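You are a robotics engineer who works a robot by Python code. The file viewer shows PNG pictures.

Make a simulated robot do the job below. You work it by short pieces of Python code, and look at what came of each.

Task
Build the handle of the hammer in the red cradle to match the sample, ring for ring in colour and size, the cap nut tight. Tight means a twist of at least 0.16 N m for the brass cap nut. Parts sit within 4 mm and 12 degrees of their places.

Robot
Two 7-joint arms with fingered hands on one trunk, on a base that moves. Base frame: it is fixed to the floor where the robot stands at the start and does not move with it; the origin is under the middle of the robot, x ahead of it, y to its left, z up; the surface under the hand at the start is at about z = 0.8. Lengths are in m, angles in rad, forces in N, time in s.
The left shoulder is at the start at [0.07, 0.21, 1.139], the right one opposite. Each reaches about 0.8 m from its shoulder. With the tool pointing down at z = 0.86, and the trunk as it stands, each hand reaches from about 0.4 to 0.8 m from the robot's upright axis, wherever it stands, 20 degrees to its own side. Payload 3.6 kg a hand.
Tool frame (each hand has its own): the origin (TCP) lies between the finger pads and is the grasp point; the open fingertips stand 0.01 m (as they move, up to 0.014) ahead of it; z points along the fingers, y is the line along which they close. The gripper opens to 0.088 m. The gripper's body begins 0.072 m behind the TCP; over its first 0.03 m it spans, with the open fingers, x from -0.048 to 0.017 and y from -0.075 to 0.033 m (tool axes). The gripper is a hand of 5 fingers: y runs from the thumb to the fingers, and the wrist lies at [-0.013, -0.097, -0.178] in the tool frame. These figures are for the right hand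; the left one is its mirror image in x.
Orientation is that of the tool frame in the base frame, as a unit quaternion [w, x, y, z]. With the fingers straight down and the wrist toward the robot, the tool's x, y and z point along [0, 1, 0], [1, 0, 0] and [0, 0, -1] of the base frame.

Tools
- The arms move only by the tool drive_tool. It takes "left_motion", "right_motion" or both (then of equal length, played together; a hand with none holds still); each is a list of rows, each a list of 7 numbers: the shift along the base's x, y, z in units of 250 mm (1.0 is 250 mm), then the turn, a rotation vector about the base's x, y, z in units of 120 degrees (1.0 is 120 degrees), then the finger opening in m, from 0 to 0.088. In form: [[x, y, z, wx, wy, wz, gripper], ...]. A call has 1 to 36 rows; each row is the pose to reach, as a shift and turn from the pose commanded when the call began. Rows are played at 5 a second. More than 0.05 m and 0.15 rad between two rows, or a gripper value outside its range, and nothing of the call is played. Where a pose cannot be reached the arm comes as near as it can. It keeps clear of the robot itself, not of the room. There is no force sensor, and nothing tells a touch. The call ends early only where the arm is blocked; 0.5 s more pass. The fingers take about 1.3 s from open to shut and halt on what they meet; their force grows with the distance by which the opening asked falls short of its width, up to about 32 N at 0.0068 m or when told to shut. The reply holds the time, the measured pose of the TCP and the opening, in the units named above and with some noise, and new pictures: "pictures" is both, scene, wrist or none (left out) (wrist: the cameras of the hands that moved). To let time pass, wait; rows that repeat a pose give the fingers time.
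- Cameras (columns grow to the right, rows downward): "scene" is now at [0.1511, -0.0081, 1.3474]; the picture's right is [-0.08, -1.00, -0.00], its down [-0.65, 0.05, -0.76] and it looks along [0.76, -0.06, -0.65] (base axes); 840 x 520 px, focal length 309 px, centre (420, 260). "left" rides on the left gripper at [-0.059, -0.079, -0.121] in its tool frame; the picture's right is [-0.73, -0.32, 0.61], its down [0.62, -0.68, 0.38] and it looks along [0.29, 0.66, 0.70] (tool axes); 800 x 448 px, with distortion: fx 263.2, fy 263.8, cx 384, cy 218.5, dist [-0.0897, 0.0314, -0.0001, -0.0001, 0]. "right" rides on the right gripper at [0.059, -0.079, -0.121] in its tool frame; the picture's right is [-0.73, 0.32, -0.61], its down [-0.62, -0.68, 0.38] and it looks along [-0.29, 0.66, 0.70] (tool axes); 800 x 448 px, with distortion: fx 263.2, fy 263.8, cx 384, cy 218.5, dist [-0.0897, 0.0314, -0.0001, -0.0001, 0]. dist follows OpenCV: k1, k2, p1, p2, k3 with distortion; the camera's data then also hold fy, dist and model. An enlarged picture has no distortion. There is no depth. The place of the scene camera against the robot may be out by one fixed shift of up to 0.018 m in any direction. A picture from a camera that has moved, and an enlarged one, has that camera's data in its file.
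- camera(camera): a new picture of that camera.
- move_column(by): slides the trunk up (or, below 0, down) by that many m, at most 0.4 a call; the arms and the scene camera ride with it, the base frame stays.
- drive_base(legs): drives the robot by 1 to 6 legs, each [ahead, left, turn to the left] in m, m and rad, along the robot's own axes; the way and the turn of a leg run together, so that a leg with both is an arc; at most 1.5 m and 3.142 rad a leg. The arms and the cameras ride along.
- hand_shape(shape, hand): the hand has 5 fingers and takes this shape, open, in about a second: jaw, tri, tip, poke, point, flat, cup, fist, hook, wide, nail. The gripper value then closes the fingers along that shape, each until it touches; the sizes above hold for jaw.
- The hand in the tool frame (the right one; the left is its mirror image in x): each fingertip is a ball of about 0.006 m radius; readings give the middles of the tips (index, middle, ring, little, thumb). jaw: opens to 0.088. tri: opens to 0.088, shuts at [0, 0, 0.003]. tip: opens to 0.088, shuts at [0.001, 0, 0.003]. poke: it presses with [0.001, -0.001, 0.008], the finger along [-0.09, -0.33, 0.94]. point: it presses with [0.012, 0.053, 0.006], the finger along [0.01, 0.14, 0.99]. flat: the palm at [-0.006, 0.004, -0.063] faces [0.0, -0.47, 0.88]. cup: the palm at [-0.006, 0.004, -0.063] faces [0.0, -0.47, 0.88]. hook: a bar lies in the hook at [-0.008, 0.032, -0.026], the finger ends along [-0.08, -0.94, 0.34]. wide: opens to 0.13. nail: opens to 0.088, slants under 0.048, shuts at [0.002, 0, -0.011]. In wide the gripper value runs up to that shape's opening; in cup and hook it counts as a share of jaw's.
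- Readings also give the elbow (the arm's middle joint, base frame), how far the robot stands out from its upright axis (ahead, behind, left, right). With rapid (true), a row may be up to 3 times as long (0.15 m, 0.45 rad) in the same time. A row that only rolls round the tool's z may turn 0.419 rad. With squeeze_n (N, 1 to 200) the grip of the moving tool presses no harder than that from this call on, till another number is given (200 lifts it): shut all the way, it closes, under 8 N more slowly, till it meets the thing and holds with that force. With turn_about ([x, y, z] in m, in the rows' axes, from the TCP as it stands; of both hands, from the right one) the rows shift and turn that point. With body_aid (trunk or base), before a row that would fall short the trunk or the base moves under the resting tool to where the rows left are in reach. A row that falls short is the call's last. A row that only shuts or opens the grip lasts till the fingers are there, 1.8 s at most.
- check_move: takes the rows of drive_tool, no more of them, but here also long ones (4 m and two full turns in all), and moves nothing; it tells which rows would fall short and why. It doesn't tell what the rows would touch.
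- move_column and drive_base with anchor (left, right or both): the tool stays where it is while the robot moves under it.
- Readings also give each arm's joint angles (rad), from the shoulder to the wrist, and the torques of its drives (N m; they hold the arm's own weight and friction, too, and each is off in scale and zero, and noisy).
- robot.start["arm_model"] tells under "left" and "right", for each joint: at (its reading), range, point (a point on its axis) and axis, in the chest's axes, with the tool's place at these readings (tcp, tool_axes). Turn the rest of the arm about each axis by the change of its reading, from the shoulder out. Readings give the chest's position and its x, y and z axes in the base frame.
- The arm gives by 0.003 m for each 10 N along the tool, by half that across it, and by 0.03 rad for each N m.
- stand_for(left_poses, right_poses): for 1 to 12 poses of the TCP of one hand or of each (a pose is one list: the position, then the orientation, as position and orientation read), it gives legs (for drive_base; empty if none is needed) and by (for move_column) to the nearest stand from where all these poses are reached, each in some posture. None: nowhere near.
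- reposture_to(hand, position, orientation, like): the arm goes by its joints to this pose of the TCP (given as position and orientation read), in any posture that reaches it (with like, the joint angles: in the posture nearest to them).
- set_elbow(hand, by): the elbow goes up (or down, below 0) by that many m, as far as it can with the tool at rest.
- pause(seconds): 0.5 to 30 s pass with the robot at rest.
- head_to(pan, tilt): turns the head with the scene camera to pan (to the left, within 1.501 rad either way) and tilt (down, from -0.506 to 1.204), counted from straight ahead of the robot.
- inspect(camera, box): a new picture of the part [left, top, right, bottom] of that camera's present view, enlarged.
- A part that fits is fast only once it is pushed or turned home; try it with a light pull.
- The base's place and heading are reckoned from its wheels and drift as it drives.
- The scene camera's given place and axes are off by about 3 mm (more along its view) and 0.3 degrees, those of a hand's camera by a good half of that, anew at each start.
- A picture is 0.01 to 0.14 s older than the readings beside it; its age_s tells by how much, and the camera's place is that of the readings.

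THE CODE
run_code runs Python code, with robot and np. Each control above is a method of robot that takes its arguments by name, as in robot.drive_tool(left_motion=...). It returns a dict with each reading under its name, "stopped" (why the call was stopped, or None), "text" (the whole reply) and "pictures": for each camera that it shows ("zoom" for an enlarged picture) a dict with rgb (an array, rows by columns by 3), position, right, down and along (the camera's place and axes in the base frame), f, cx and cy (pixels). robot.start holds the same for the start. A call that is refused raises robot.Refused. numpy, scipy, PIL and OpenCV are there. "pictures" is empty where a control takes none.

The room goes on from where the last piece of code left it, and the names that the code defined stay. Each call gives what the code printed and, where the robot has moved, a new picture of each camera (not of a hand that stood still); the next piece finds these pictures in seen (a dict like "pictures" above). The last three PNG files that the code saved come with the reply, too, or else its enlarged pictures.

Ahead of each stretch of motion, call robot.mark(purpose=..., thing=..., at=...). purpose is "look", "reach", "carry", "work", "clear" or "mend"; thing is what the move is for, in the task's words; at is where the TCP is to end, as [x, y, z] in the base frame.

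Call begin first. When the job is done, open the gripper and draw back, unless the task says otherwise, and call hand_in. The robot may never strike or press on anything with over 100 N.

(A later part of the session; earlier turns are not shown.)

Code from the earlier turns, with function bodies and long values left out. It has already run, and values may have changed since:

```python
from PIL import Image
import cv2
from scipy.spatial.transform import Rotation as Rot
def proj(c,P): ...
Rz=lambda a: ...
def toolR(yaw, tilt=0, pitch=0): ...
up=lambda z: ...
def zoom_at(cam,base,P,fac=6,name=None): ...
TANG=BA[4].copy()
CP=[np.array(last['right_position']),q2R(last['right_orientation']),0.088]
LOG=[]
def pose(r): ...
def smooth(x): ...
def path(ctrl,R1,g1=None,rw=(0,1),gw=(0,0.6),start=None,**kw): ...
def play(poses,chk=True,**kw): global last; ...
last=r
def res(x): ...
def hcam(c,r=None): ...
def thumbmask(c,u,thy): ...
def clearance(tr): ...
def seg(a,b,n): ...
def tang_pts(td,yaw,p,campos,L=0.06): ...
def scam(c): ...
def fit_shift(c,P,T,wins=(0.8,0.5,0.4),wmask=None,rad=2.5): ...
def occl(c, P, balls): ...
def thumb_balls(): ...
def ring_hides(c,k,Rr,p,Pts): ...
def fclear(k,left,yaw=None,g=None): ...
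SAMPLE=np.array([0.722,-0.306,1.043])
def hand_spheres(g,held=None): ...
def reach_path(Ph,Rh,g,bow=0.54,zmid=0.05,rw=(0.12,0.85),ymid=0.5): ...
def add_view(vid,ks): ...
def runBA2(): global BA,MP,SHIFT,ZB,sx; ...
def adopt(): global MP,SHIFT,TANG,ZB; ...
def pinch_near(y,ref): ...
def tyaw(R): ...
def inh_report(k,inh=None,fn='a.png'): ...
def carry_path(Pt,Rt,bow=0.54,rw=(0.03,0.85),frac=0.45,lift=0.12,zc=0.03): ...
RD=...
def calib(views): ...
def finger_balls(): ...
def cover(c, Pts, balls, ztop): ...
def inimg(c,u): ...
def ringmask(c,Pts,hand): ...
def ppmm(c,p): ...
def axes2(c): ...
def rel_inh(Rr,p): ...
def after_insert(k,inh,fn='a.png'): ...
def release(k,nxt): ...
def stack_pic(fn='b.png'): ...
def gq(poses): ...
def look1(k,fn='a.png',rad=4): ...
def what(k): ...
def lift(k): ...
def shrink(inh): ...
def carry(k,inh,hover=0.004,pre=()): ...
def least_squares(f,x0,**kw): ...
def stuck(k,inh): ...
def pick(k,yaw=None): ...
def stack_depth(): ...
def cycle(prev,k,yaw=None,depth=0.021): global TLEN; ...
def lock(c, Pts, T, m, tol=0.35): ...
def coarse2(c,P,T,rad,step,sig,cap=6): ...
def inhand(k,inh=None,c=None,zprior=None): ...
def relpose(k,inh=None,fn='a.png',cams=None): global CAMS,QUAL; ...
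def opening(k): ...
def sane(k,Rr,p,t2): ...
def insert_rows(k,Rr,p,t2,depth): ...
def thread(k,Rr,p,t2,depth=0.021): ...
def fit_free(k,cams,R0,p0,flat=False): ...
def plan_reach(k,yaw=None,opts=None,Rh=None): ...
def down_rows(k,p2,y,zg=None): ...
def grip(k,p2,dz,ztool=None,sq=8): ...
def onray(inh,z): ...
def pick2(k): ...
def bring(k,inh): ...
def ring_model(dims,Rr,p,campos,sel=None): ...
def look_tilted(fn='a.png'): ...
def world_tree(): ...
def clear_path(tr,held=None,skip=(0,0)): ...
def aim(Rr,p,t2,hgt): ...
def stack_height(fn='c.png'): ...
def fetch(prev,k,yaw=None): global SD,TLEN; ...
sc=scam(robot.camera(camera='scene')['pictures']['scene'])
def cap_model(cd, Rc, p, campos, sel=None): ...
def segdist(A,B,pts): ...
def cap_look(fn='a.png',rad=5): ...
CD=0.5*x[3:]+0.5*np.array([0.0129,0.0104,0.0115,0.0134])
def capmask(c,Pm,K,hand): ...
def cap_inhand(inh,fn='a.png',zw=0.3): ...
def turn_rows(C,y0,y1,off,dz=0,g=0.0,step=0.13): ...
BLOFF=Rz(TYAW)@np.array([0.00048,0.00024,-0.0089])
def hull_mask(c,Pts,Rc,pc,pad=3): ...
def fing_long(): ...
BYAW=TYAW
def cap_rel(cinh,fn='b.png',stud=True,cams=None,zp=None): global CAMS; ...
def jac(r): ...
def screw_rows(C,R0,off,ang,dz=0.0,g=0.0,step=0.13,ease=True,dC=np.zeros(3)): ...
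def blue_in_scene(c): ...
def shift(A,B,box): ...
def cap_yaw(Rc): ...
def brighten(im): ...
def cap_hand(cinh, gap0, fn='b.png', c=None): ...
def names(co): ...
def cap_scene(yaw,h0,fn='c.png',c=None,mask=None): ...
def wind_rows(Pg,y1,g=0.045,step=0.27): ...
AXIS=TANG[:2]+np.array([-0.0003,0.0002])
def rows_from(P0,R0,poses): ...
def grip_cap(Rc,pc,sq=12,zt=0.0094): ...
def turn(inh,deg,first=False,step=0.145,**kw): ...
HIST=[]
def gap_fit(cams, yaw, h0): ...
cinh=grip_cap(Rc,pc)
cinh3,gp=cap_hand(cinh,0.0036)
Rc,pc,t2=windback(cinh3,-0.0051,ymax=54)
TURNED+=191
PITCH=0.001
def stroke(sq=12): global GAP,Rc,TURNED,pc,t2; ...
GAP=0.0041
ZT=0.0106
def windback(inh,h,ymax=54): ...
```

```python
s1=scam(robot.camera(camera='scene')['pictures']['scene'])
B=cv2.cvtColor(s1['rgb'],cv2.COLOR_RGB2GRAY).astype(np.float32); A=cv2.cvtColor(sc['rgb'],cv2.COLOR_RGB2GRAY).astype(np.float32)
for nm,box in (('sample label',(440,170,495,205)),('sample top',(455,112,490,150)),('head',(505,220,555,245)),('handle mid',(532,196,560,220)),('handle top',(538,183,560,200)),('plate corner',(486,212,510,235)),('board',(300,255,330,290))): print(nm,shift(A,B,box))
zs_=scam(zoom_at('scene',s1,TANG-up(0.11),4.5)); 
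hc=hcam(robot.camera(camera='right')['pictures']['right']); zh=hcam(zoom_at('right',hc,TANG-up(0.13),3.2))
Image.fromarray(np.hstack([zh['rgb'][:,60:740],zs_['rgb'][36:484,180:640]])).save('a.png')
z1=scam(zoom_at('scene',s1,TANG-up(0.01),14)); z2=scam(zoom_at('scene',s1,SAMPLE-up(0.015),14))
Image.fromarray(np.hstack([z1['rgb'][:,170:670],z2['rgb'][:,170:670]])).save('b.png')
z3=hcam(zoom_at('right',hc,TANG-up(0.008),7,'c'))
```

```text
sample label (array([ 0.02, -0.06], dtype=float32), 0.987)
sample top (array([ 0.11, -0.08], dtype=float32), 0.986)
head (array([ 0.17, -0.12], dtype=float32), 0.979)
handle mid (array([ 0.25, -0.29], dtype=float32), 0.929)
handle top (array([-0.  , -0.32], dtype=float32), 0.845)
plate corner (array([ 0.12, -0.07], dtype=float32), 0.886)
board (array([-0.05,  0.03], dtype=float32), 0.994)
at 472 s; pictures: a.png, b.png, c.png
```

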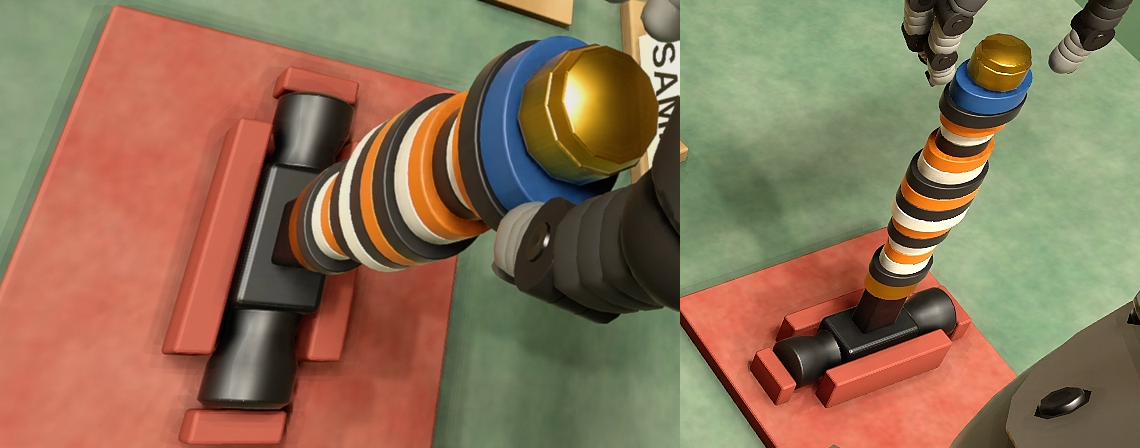

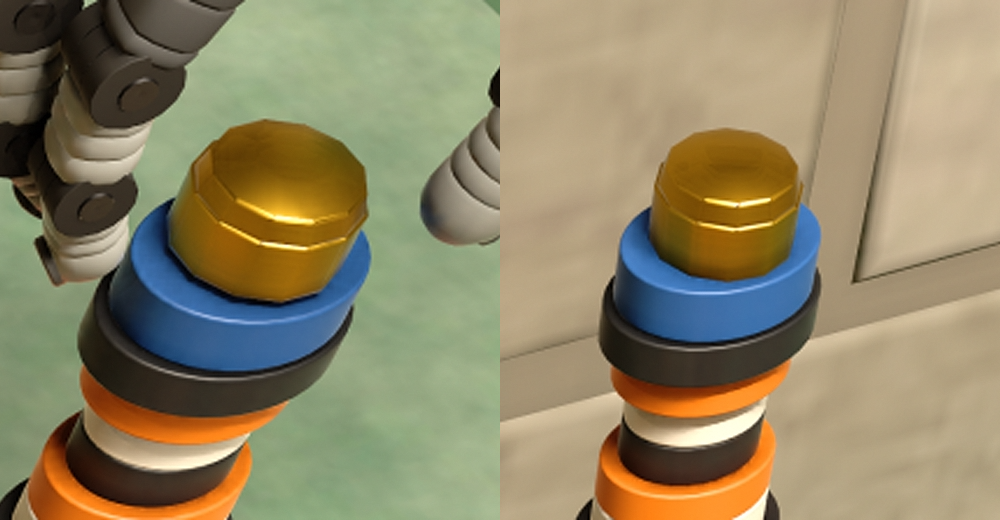

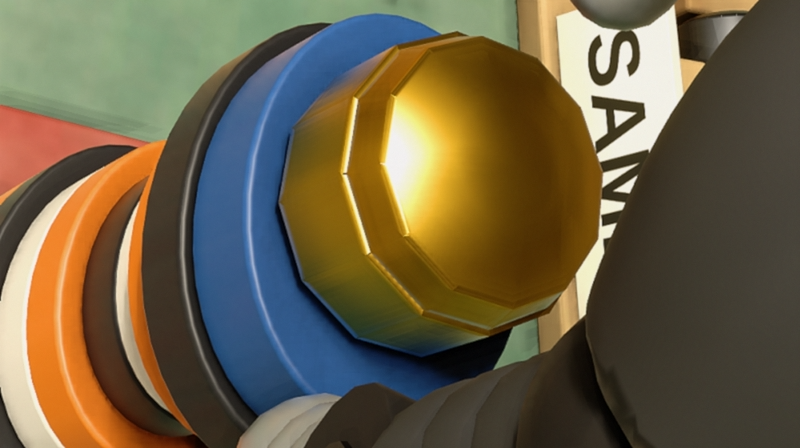

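```python
ZT=0.0093; GAP=0.0016; TURNED=1411+75
def tilted(y): return toolR(y)@Rot.from_rotvec([-0.035,0,0]).as_matrix()
print('thumb vs finger height (mm, world)',(tilted(0)@np.array([0,-0.017,0.002]))[2]*1000,(tilted(0)@np.array([0,0.0135,0.0033]))[2]*1000)
def grip_cap2(Rc,pc,t2,sq=12,zt=None,ymin=25):
    zt=zt or ZT; P,R=pose(last); o=R.T@(pc-P); zr=P[2]-(TANG[2]+(pc-t2)[2]); dzz=0.5*(zr-o[2]); o=np.r_[o[:2]+np.array([-0.45,0.6])*dzz,o[2]+dzz]
    y0=tyaw(CP[1]); y=y0+(cap_yaw(Rc)+np.radians(15)-y0+np.radians(15))%np.radians(30)-np.radians(15); y=min(y,np.radians(54))
    d=np.array([(o[0]+0.0002)*0.7,(o[1]+0.0003)*0.7,(o[2]-zt)*0.8]); print('cap in tool',np.round(o*1000,2),'settle',np.round(d*1000,2),'yaw',round(np.degrees(y),1))
    Pc=CP[0]+CP[1]@d; Rn=tilted(y); n=int(abs(y-y0)/0.13)+1
    rows=[(Pc,tilted(y0+(y-y0)*a),CP[2]) for a in np.linspace(0,1,n+1)[1:]]
    robot.mark(purpose='work',thing='brass cap nut (screw clockwise)',at=[float(x) for x in Pc])
    r=play(rows+[(Pc,Rn,0.0)],squeeze_n=sq); print(r['right_fingertips'][:2],r['right_fingertips'][4],r['right_joint torques'])
    P,R=pose(last); inh=cap_inhand((R.T@Rc,np.array([0.0003,-0.0003,zt])),zw=1.0); assert abs(inh[1][0])<0.0022
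    return inh
def held():
    t=np.array(last['right_fingertips']); return t[4][1]<-0.0145 and t[0][1]>0.009 and t[1][1]>0.009
cinh=grip_cap2(Rc,pc,t2)
turn(cinh,65); cinh2,gp=cap_hand(cinh,GAP-0.0003); print(held())
```

```text
thumb vs finger height (mm, world) -2.593653653320693 -2.825575419168974
cap in tool [-0.34 -1.05  9.98] settle [-0.1  -0.52  0.54] yaw 40.0
t=474.8 rows=3 P=[ 0.4871 -0.3376  1.0367] errP=[ 2.1093  0.933  -1.381 ] errR=[ 0.0042 -0.0011 -0.    ] gap=0.0157 stop=None
[[0.0095, 0.0124, 0.0035], [-0.0068, 0.0143, 0.0035]] [0.0005, -0.017, 0.0034] [1.58, 12.43, 3.79, -3.37, 0.45, 0.16, -0.06]
cap in tool [-0.09 -0.84  9.15] axis in tool (deg) [0.1 2.2] turn vs guess 0.6 lock 0.88 gap 0.0157
t=477.5 rows=10 P=[ 0.4868 -0.3378  1.0387] errP=[0.8766 0.788  0.7995] errR=[ 0.0009  0.0015 -0.0047] gap=0.0045 stop=None
[0.389, 2.169, -1.349, 1.92, 0.113, -0.099, 2.032] [-0.43, 13.45, 1.13, -3.42, -0.01, -0.69, -0.12] [[0.007, 0.0024, 0.003], [-0.0076, 0.0051, 0.0012]] [0.0045, -0.0041, -0.0005]
cap in tool [-2.05 -3.29  9.08] gap over blue 0.99 lag behind hand (deg, mod 30) -0.9 lock (0.41, 0.23) cap-TANG [-2.5  0.3 -5.8]
False
at 477 s; pictures: scene, right, a.png, b.png
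```

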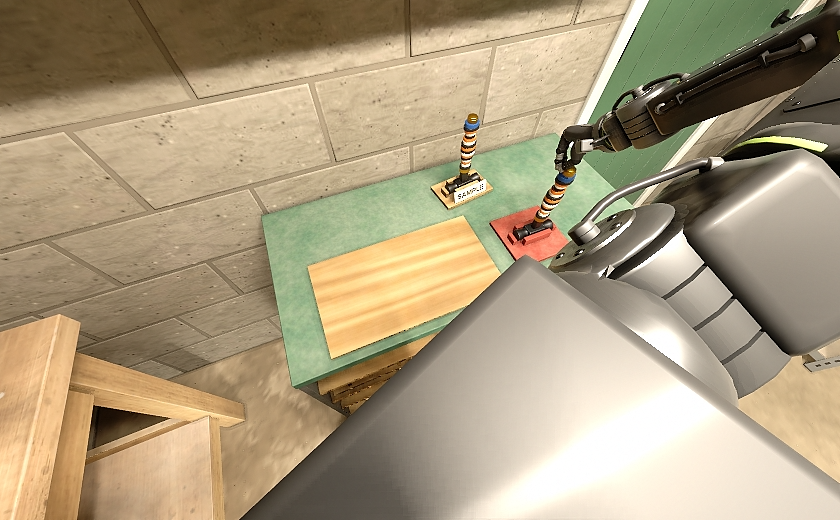

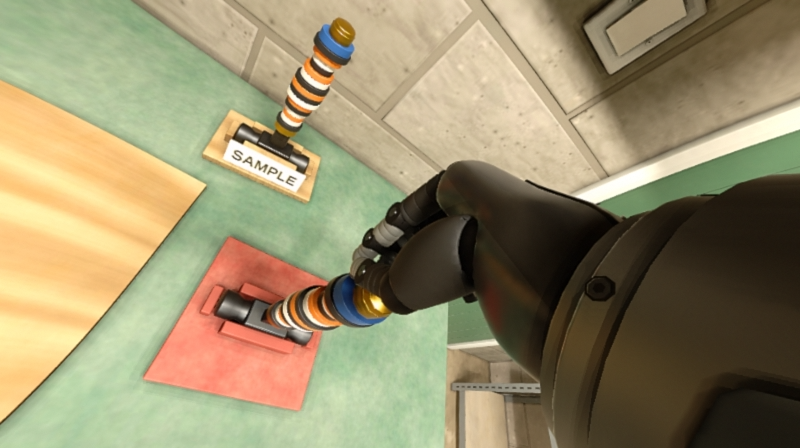

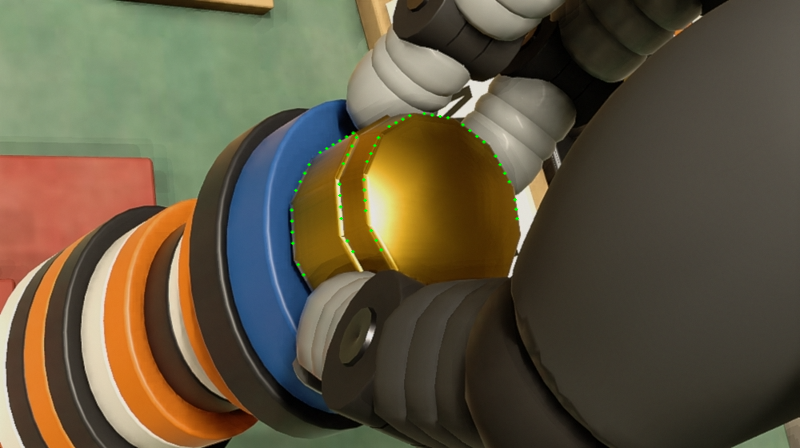

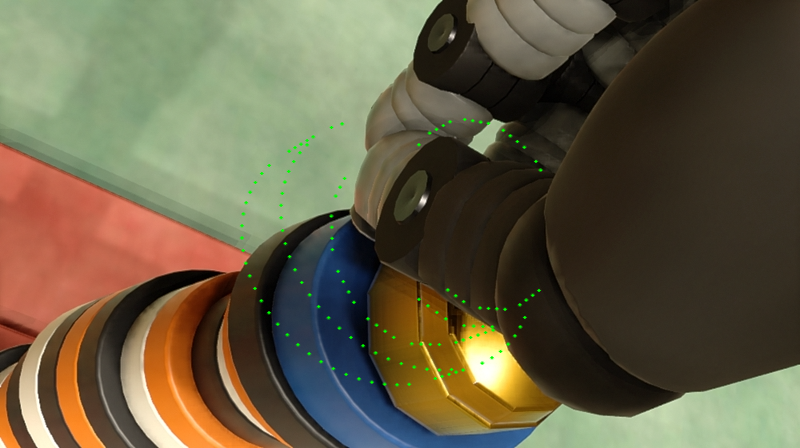

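```python
print(np.array(last['right_fingertips']))
z=scam(zoom_at('scene',scam(robot.camera(camera='scene')['pictures']['scene']),TANG-up(0.09),4,'a'))
P0=CP[0].copy(); yaw_before=cap_yaw(Rc)
robot.mark(purpose='mend',thing='brass cap nut (free the slipped fingers)',at=[float(x) for x in P0+up(0.015)])
r=play([(P0+up(z_),CP[1],0.0) for z_ in (0.002,0.005,0.008,0.011,0.0135,0.015)]+[(P0+up(0.015),CP[1],0.046)]); print(r['right_joint torques'])
P,R=pose(last); g_=(R.T@Rz(yaw_before),R.T@(TANG+up(-0.0076)-P))
for dy in (0,10,-10):
    Rc_,pc_,t2_=cap_rel((R.T@Rz(yaw_before+np.radians(dy)),g_[1]),stud=False,fn='c.png' if dy==0 else None); print('turned mod 30:',round(np.degrees(yaw_before-cap_yaw(Rc_))%30,1))
```

```text
[[ 0.007   0.0024  0.003 ]
 [-0.0076  0.0051  0.0012]
 [-0.0215 -0.0037 -0.0549]
 [-0.031  -0.0036 -0.0592]
 [ 0.0045 -0.0041 -0.0005]]
t=479.8 rows=7 P=[ 0.4855 -0.3375  1.0527] errP=[-0.4234  1.088  -0.2005] errR=[ 0.0009  0.0015 -0.0003] gap=0.0459 stop=None
[1.43, 12.24, 2.77, -2.93, 0.0, -0.07, -0.02]
cap underside - stud top (x,y,z) [-0.43  0.79 -7.25] tilt deg [0.3 0.1] in tool [-1.11 -0.73 23.82] turn in hand -4.8 lock [0.92, 0.74, 0, 0.95, 0.76, 0] tang-map [-0.2 -0.7  0.8] scene shift [-0.9  0. ] blue yaw 76.3
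turned mod 30: 4.8
cap underside - stud top (x,y,z) [-0.51  0.81 -7.19] tilt deg [0.4 0.5] in tool [-1.08 -0.83 23.65] turn in hand -6.6 lock [0.91, 0.76, 0, 0.92, 0.76, 0] tang-map [-0.2 -0.6  0.9] scene shift [-0.9  0. ] blue yaw 76.4
turned mod 30: 26.6
cap underside - stud top (x,y,z) [-0.43  0.76 -7.28] tilt deg [0.3 0.1] in tool [-1.13 -0.71 23.86] turn in hand 4.9 lock [0.92, 0.76, 0, 0.95, 0.79, 0] tang-map [-0.2 -0.7  0.8] scene shift [-0.9 -0. ] blue yaw 76.3
turned mod 30: 5.1
at 480 s; pictures: scene, right, a.png, c.png
```

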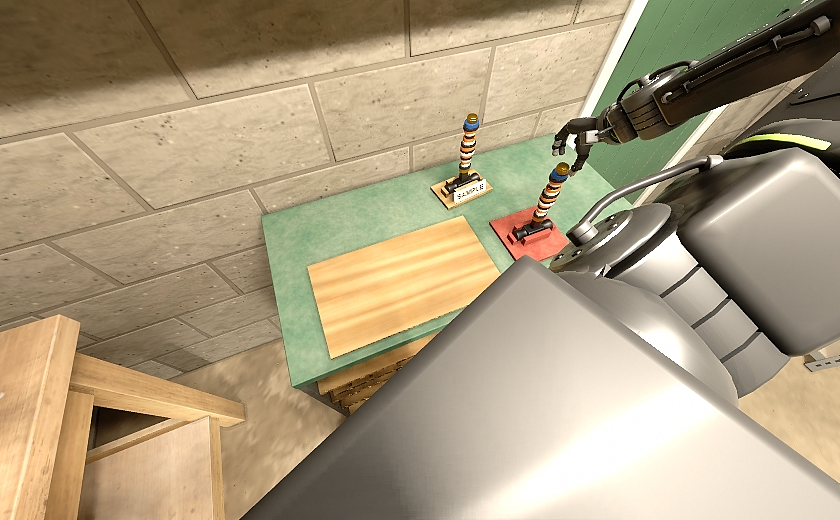

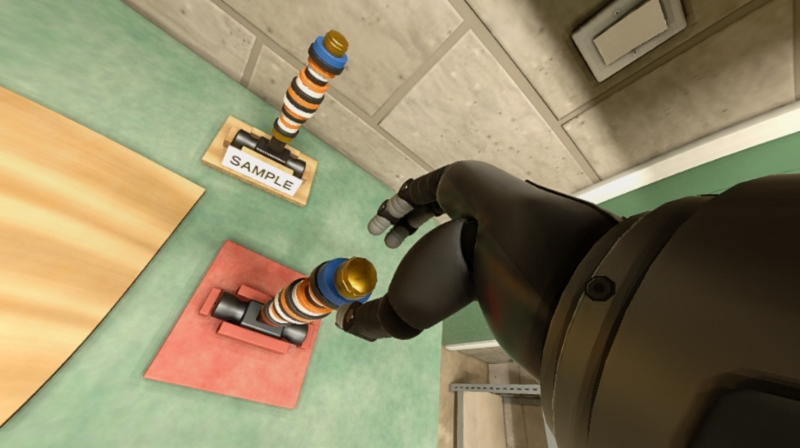

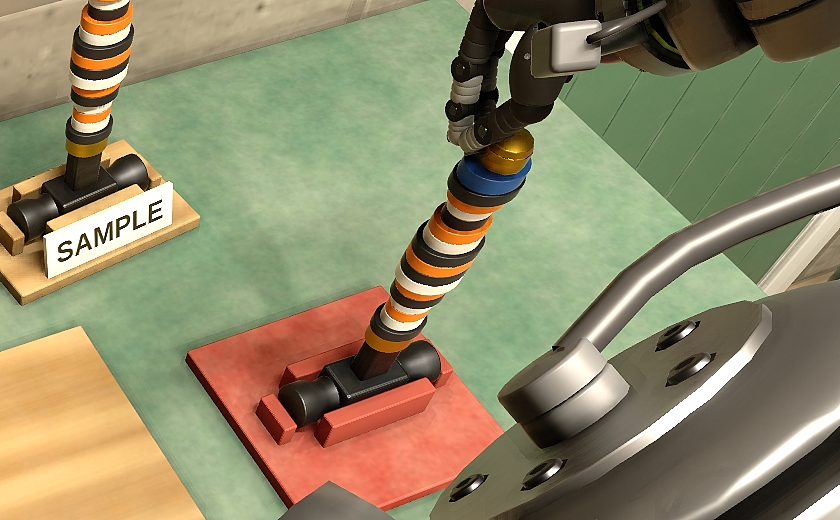

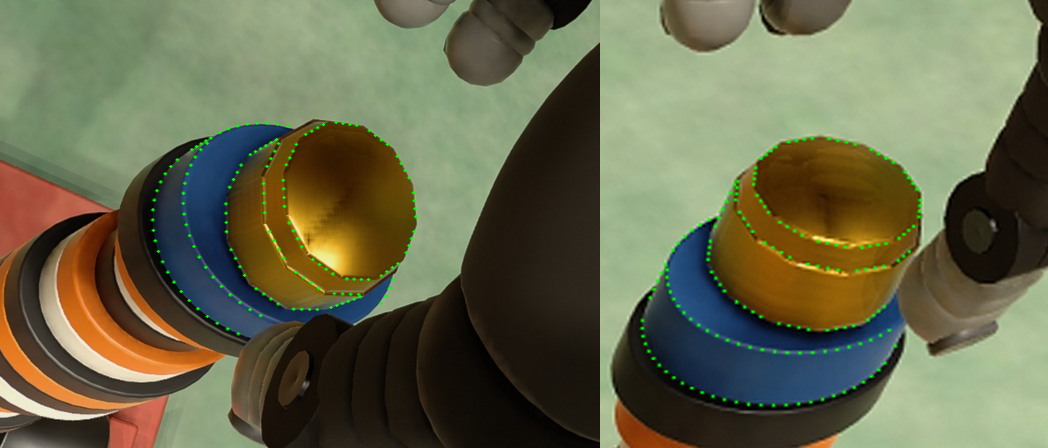

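```python
ZT=0.0089; cy=cap_yaw(Rc_); y=(cy+np.radians(15-25))%np.radians(30)+np.radians(25); print(np.degrees(y))
y0=tyaw(CP[1]); Pg=np.r_[TANG[:2]+[-0.0005,0.0001],TANG[2]-0.0074+ZT+0.0005]+toolR(y)@np.array([-0.0004,0.0006,0]); P0=CP[0].copy()
n=9; w=np.cumsum([0.5]+[1]*(n-2)+[0.5]); w/=w[-1]
rows=[(P0+(Pg-P0)*smooth(np.array([a]))[0],tilted(y0+(y-y0)*a),0.046) for a in w]
robot.mark(purpose='reach',thing='brass cap nut (regrip to tighten)',at=[float(x) for x in Pg])
r=play(rows); print(r['right_joint angles'],r['right_joint torques'])
P,R=pose(last); Rc,pc,t2=cap_rel((R.T@Rz(cy),R.T@(TANG+up(-0.0074)-P)),stud=False,fn='c.png'); print('cap yaw',np.degrees(cap_yaw(Rc)),'flats vs hand',np.degrees(cap_yaw(Rc)+np.radians(15)-tyaw(R)+np.radians(15))%30-15)
print(np.round(jac(last),3))
```

```text
34.83740431387925
t=482.1 rows=9 P=[ 0.4871 -0.3385  1.0379] errP=[1.1563 0.0334 0.5957] errR=[ 0.001  -0.0002 -0.0048] gap=0.046 stop=None
[0.723, 1.958, -1.47, 1.419, -0.232, 0.869, 1.419] [1.0, 11.16, 3.69, -2.98, 0.41, 0.35, -0.06]
cap underside - stud top (x,y,z) [-0.37  0.63 -7.43] tilt deg [0.1 0.2] in tool [ 0.1  -1.96  7.98] turn in hand 0.5 lock [0.92, 0.9, 0, 0.89, 0.82, 0] tang-map [ 0.3 -1.3  2. ] scene shift [-1.4  1.5] blue yaw 76.9
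cap yaw -129.61889544621295 flats vs hand 0.8188464614407849
[[ 0.26  -0.233  0.357  0.025  0.116 -0.098 -0.009]
 [ 0.028 -0.359  0.031  0.421  0.076  0.173  0.03 ]
 [ 0.204  0.306  0.291 -0.087  0.082  0.025  0.008]
 [ 0.108 -0.745 -0.149  0.676  0.691  0.717  0.518]
 [-0.994 -0.08  -0.948  0.111 -0.439  0.313  0.36 ]
 [-0.001 -0.662  0.282  0.729 -0.574  0.623 -0.776]]
at 482 s; pictures: scene, right, c.png
```

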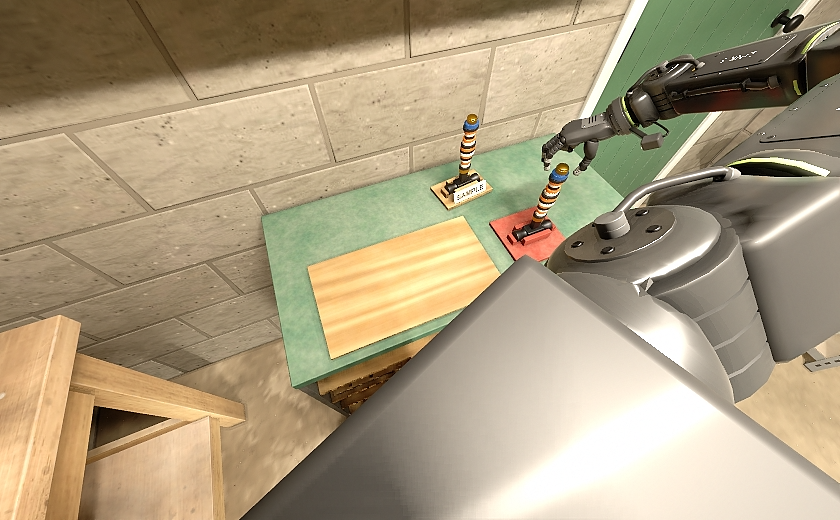

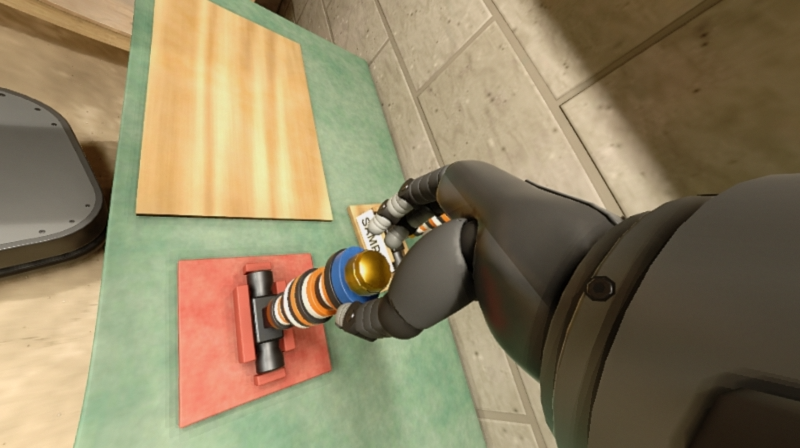

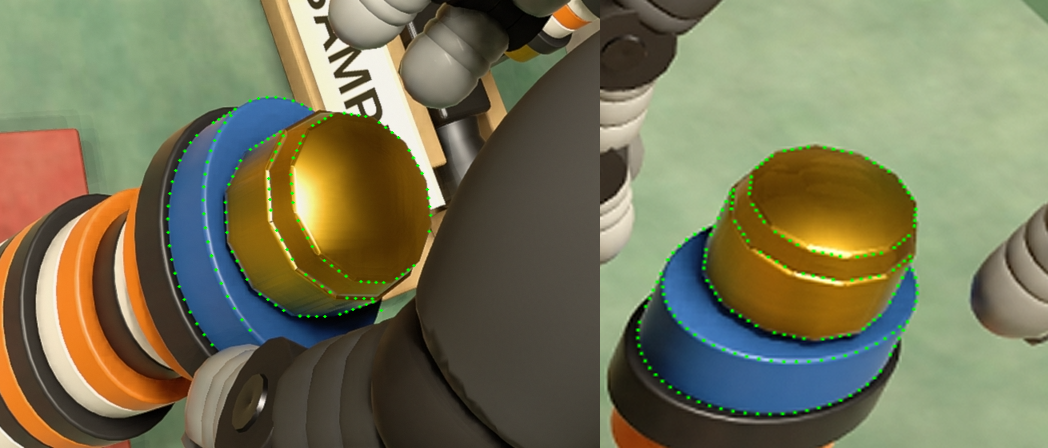

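```python
Pc=CP[0]+CP[1]@np.array([-0.0011,-0.0006,0.0001])
robot.mark(purpose='work',thing='brass cap nut (tighten)',at=[float(x) for x in Pc])
r=play([(Pc,CP[1],CP[2]),(Pc,CP[1],0.0)],squeeze_n=28); print(r['right_fingertips'][:2],r['right_fingertips'][4],r['right_joint torques'])
def cap_abs(inh,fn='a.png'):
    o=cap_inhand(inh,fn=fn,zw=1.0); P,R=pose(last); return o,np.degrees(cap_yaw(R@o[0])),np.degrees(tyaw(R))
P,R=pose(last); cinh,ca,ha=cap_abs((R.T@Rc,np.array([0.0007,-0.0005,ZT]))); print(ca,ha)
TW=[(ha,ca,cinh[1].copy(),np.array(r['right_joint torques']),np.array(r['right_fingertips']))]
z=scam(zoom_at('scene',scam(robot.camera(camera='scene')['pictures']['scene']),TANG-up(0.005),12,'c')); print(blue_in_scene(z))
```

```text
t=485.2 rows=2 P=[ 0.486  -0.34    1.0376] errP=[-0.0828 -0.2232  0.4166] errR=[ 0.001  -0.0002 -0.0048] gap=0.0125 stop=None
[[0.0146, 0.01, 0.0033], [-0.0107, 0.0156, 0.0039]] [0.0007, -0.0099, 0.0004] [1.52, 11.43, 4.23, -1.12, 0.88, 0.75, 0.04]
cap in tool [0.11 5.92 8.92] axis in tool (deg) [-0.4  1.1] turn vs guess -6.3 lock 0.51 gap 0.0125
-135.91091124858676 34.56225809234626
(array([-4.95, -2.66]), np.float64(0.048))
at 485 s; pictures: scene, right, a.png, c.png
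```

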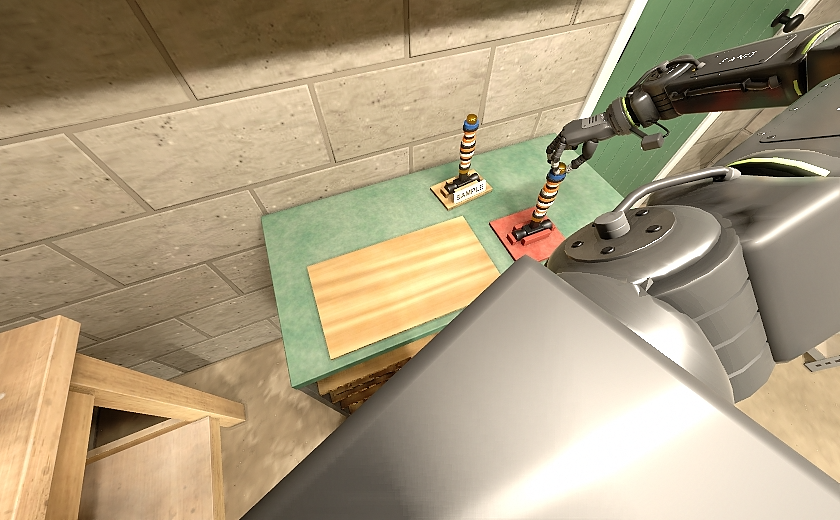

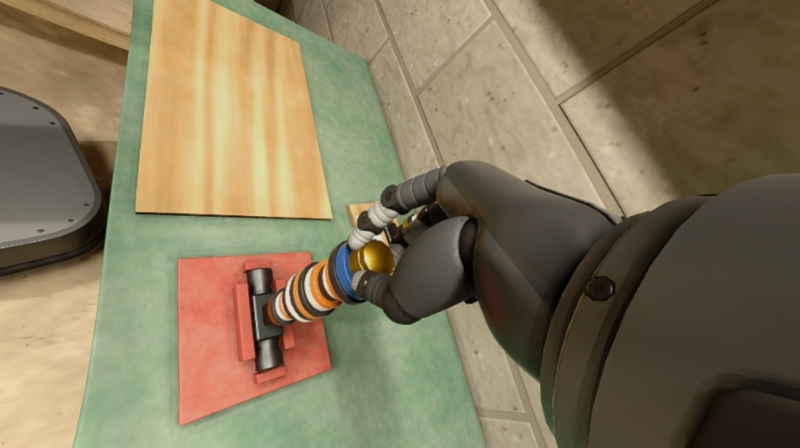

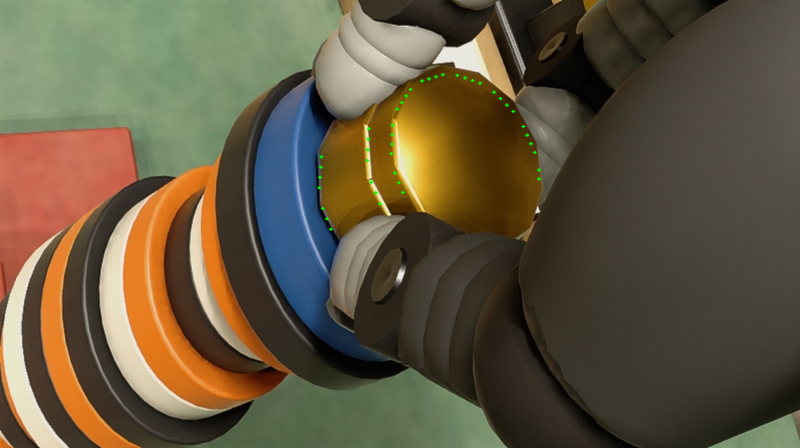

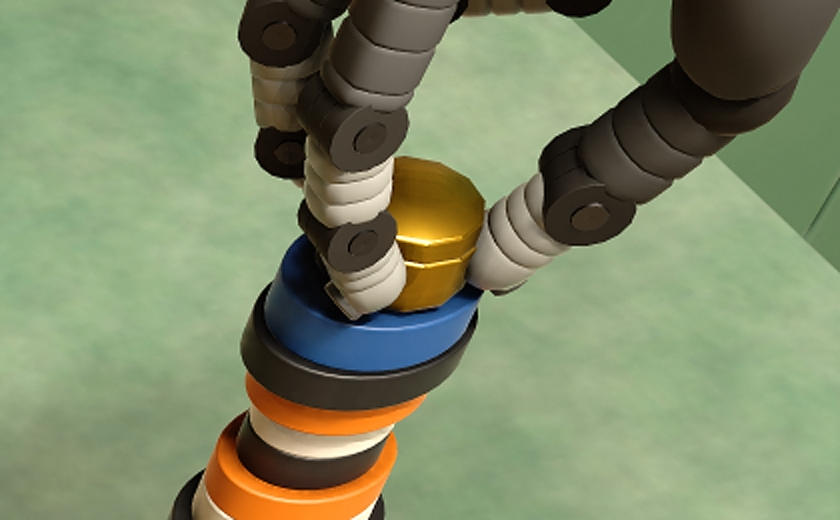

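```python
Pc=CP[0]+CP[1]@np.array([-0.0002,-0.006,0.0]); Pc[2]=CP[0][2]
r=play([(CP[0]+(Pc-CP[0])*a,CP[1],0.0) for a in (0.3,0.7,1.0)],squeeze_n=22); print(r['right_fingertips'][:2],r['right_fingertips'][4],r['right_joint torques'])
def cap_abs(inh,fn='a.png'):
    P,R=pose(last); t=np.array(last['right_fingertips']); 
    o,gp=cap_hand(inh,0.0014,fn=fn); return o,np.degrees(cap_yaw(R@o[0])),np.degrees(tyaw(R))
P,R=pose(last); cinh,ca,ha=cap_abs((R.T@Rc,np.array([0.0003,0.006,ZT]))); print(ca,ha)
TW=[(ha,ca,cinh[1].copy(),np.array(r['right_joint torques']),np.array(r['right_fingertips']))]
z=scam(zoom_at('scene',scam(robot.camera(camera='scene')['pictures']['scene']),TANG-up(0.005),12,'c')); print(blue_in_scene(z))
```

```text
t=486.5 rows=3 P=[ 0.4822 -0.3416  1.0372] errP=[0.9246 1.7664 0.0166] errR=[ 0.0019  0.0015 -0.0003] gap=0.0016 stop=None
[[0.0045, -0.0032, -0.0005], [-0.0069, 0.0006, 0.0]] [0.0025, 0.0132, -0.007] [2.0, 13.28, 3.65, -3.73, 0.43, -0.06, -0.08]
cap in tool [2.27 7.79 9.02] gap over blue 0.51 lag behind hand (deg, mod 30) -3.6 lock (0.33, 0.19) cap-TANG [ 1.8  3.6 -6.8]
-133.21965624746957 34.8168501553123
(array([ 3.78, -0.36]), np.float64(0.119))
at 487 s; pictures: scene, right, a.png, c.png
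```

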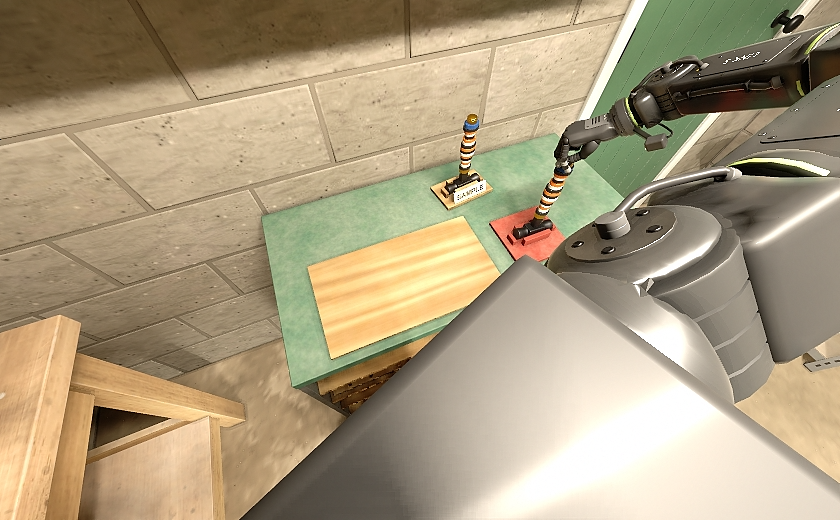

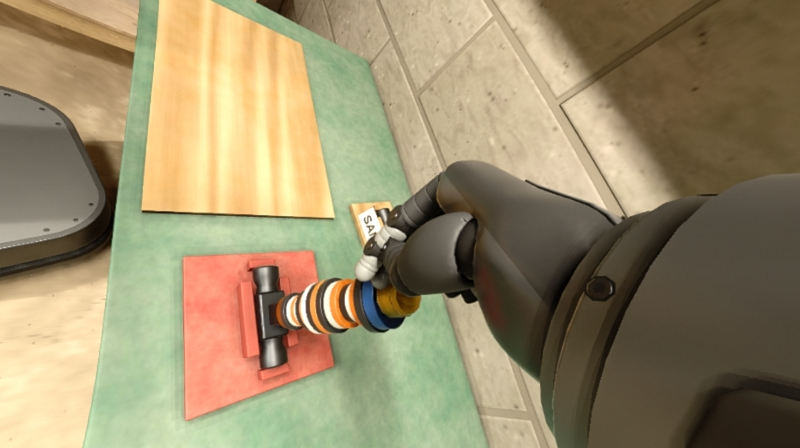

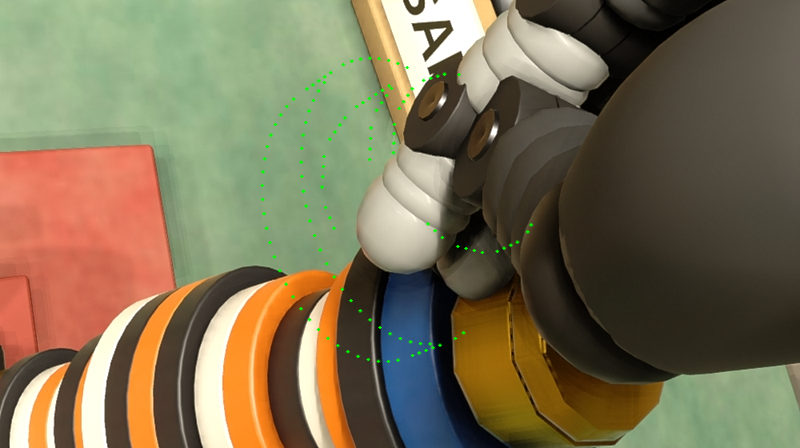

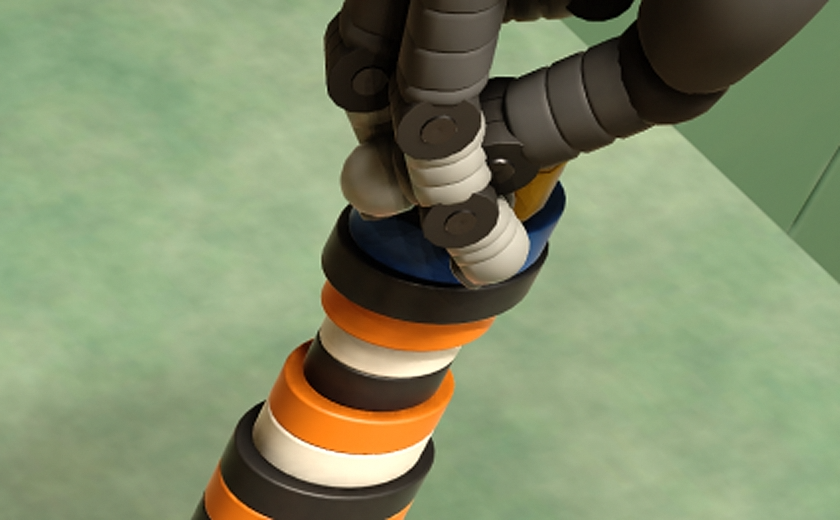

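```python
z=scam(zoom_at('scene',scam(robot.camera(camera='scene')['pictures']['scene']),TANG-up(0.11),4,'a'))
zh=hcam(zoom_at('right',hcam(robot.camera(camera='right')['pictures']['right']),TANG-up(0.19),5,'b'))
P0=CP[0].copy(); d=CP[1]@np.array([0.027,0.009,0]); d[2]=0
rows=[(P0+d*a,CP[1],0.0) for a in (0.06,0.18,0.33,0.5,0.67,0.82,0.94)]+[(P0+d+up(z_),CP[1],0.0) for z_ in (0.003,0.009,0.015,0.018)]
robot.mark(purpose='mend',thing='hammer handle (let it back upright)',at=[float(x) for x in rows[-1][0]])
r=play(rows+[(rows[-1][0],CP[1],0.046)],squeeze_n=12); print(r['right_joint torques'],r['right_fingertips'])
z=scam(zoom_at('scene',scam(robot.camera(camera='scene')['pictures']['scene']),TANG-up(0.11),4,'c'))
```

```text
t=491.2 rows=12 P=[ 0.4726 -0.3153  1.0562] errP=[-0.6341  0.7673  1.0166] errR=[ 0.0019  0.0015 -0.002 ] gap=0.0452 stop=None
[1.18, 10.4, 3.59, -2.16, 0.51, 0.17, -0.06] [[0.0064, 0.0291, 0.0031], [-0.0072, 0.029, 0.0035], [-0.0205, -0.0053, -0.046], [-0.0315, -0.0073, -0.0514], [0.0006, -0.03, 0.0024]]
at 491 s; pictures: scene, right, a.png, b.png, c.png
```

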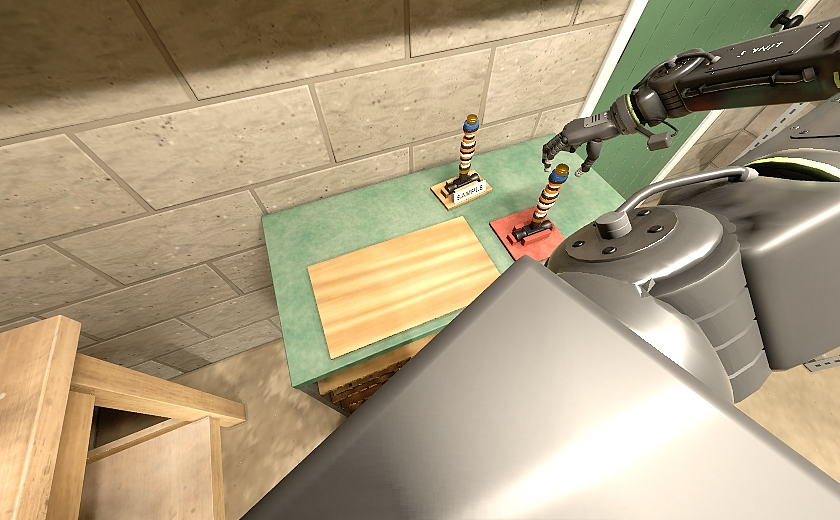

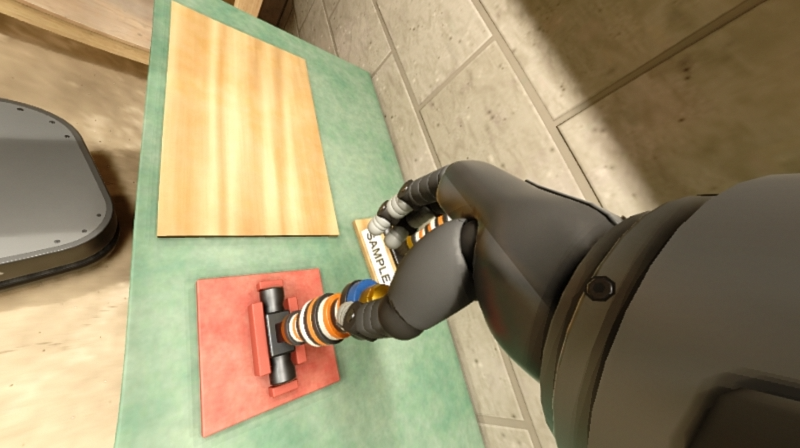

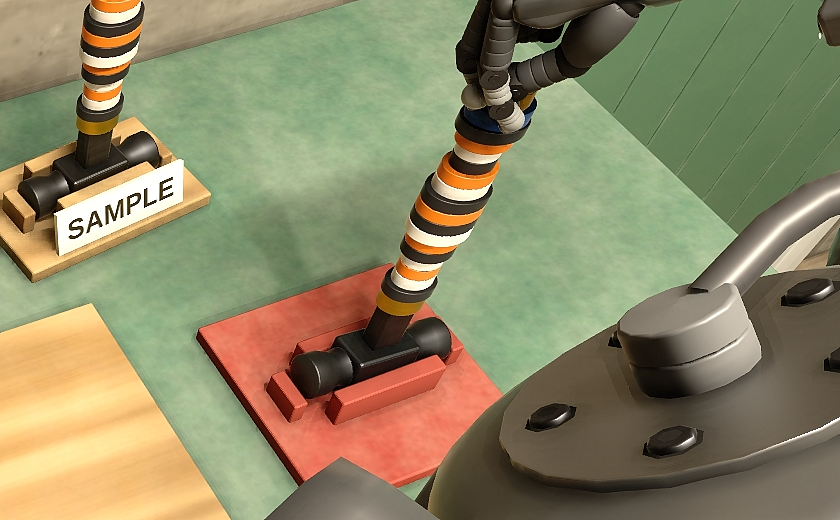

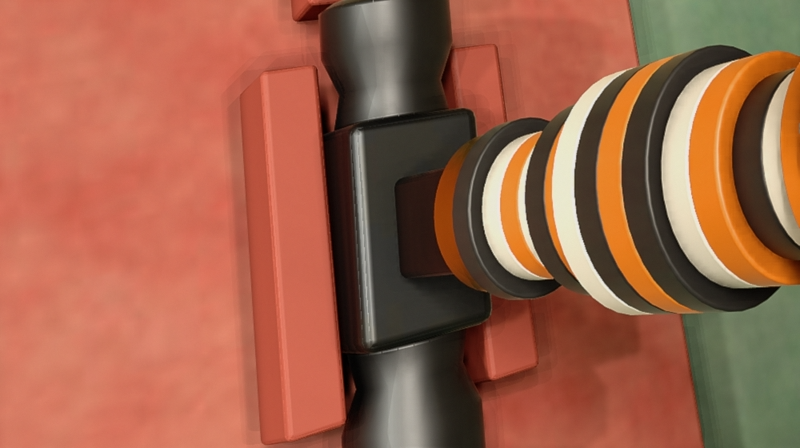

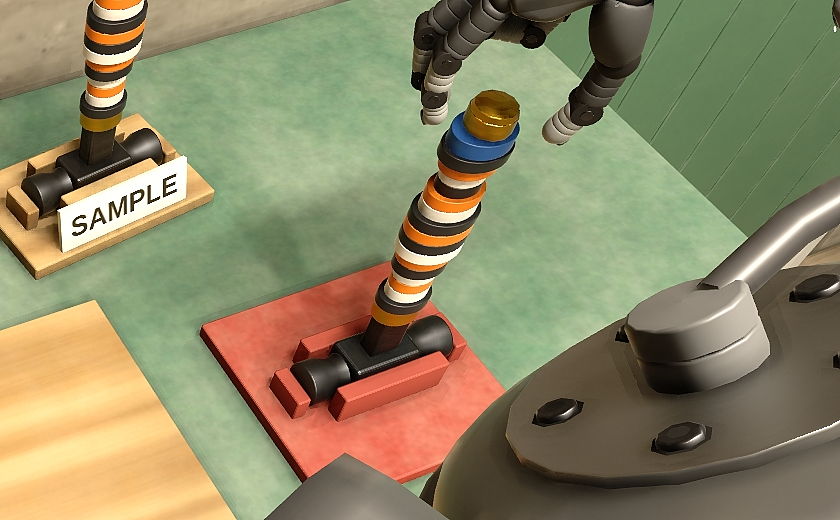

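```python
cy=cap_yaw(Rc); y=np.radians(35.3); ZT=0.0089
Pg=np.r_[TANG[:2]+[-0.0005,-0.0002],TANG[2]-0.0074+ZT+0.0005]+toolR(y)@np.array([-0.0006,0.0003,0]); P0=CP[0].copy()
rows=path([np.r_[Pg[:2],P0[2]+0.002],Pg+up(0.012),Pg],tilted(y),vmax=0.012,acc=0.004,v0=0.003,v1=0.001)
robot.mark(purpose='reach',thing='brass cap nut (regrip to tighten)',at=[float(x) for x in Pg])
r=play(rows); print(r['right_joint angles'],r['right_joint torques'])
P,R=pose(last); Rc,pc,t2=cap_rel((R.T@Rz(cy),R.T@(TANG+up(-0.0074)-P)),stud=False,fn='c.png'); print('cap yaw',np.degrees(cap_yaw(Rc)),'flats vs hand',np.degrees(cap_yaw(Rc)+np.radians(15)-tyaw(R)+np.radians(15))%30-15)
print([L['right_joint torques'][6] for L in LOG[-45:]])
```

```text
t=492.7 rows=6 P=[ 0.4867 -0.3408  1.0367] errP=[ 0.8857 -1.6358 -0.6043] errR=[ 0.0045  0.0023 -0.0011] gap=0.0452 stop=None
[0.738, 1.95, -1.477, 1.401, -0.241, 0.888, 1.417] [1.78, 11.04, 3.52, -2.89, 0.47, 0.35, -0.06]
cap underside - stud top (x,y,z) [-0.54  0.69 -7.39] tilt deg [0.3 0.5] in tool [ 2.25 -0.2   8.36] turn in hand 0.1 lock [0.95, 0.95, 0, 0.89, 0.82, 0] tang-map [ 0.3 -0.9  0.4] scene shift [-0.7  0.8] blue yaw 75.9
cap yaw -129.5396770329679 flats vs hand 0.23536325293497384
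[-0.03, -0.03, 0.0, 0.01, -0.03, 0.0, -0.07, -0.09, -0.05, -0.03, -0.04, 0.0, 0.04, -0.01, -0.02, -0.07, 0.01, -0.05, -0.06, -0.06, -0.06, 0.01, -0.02, 0.04, -0.05, -0.03, -0.04, -0.06, -0.05, -0.11, -0.03, -0.05, -0.08, -0.03, 0.03, -0.06, -0.06, -0.06, -0.12, -0.02, -0.06, 0.04, -0.08, -0.06, -0.06]
at 493 s; pictures: scene, right, c.png
```

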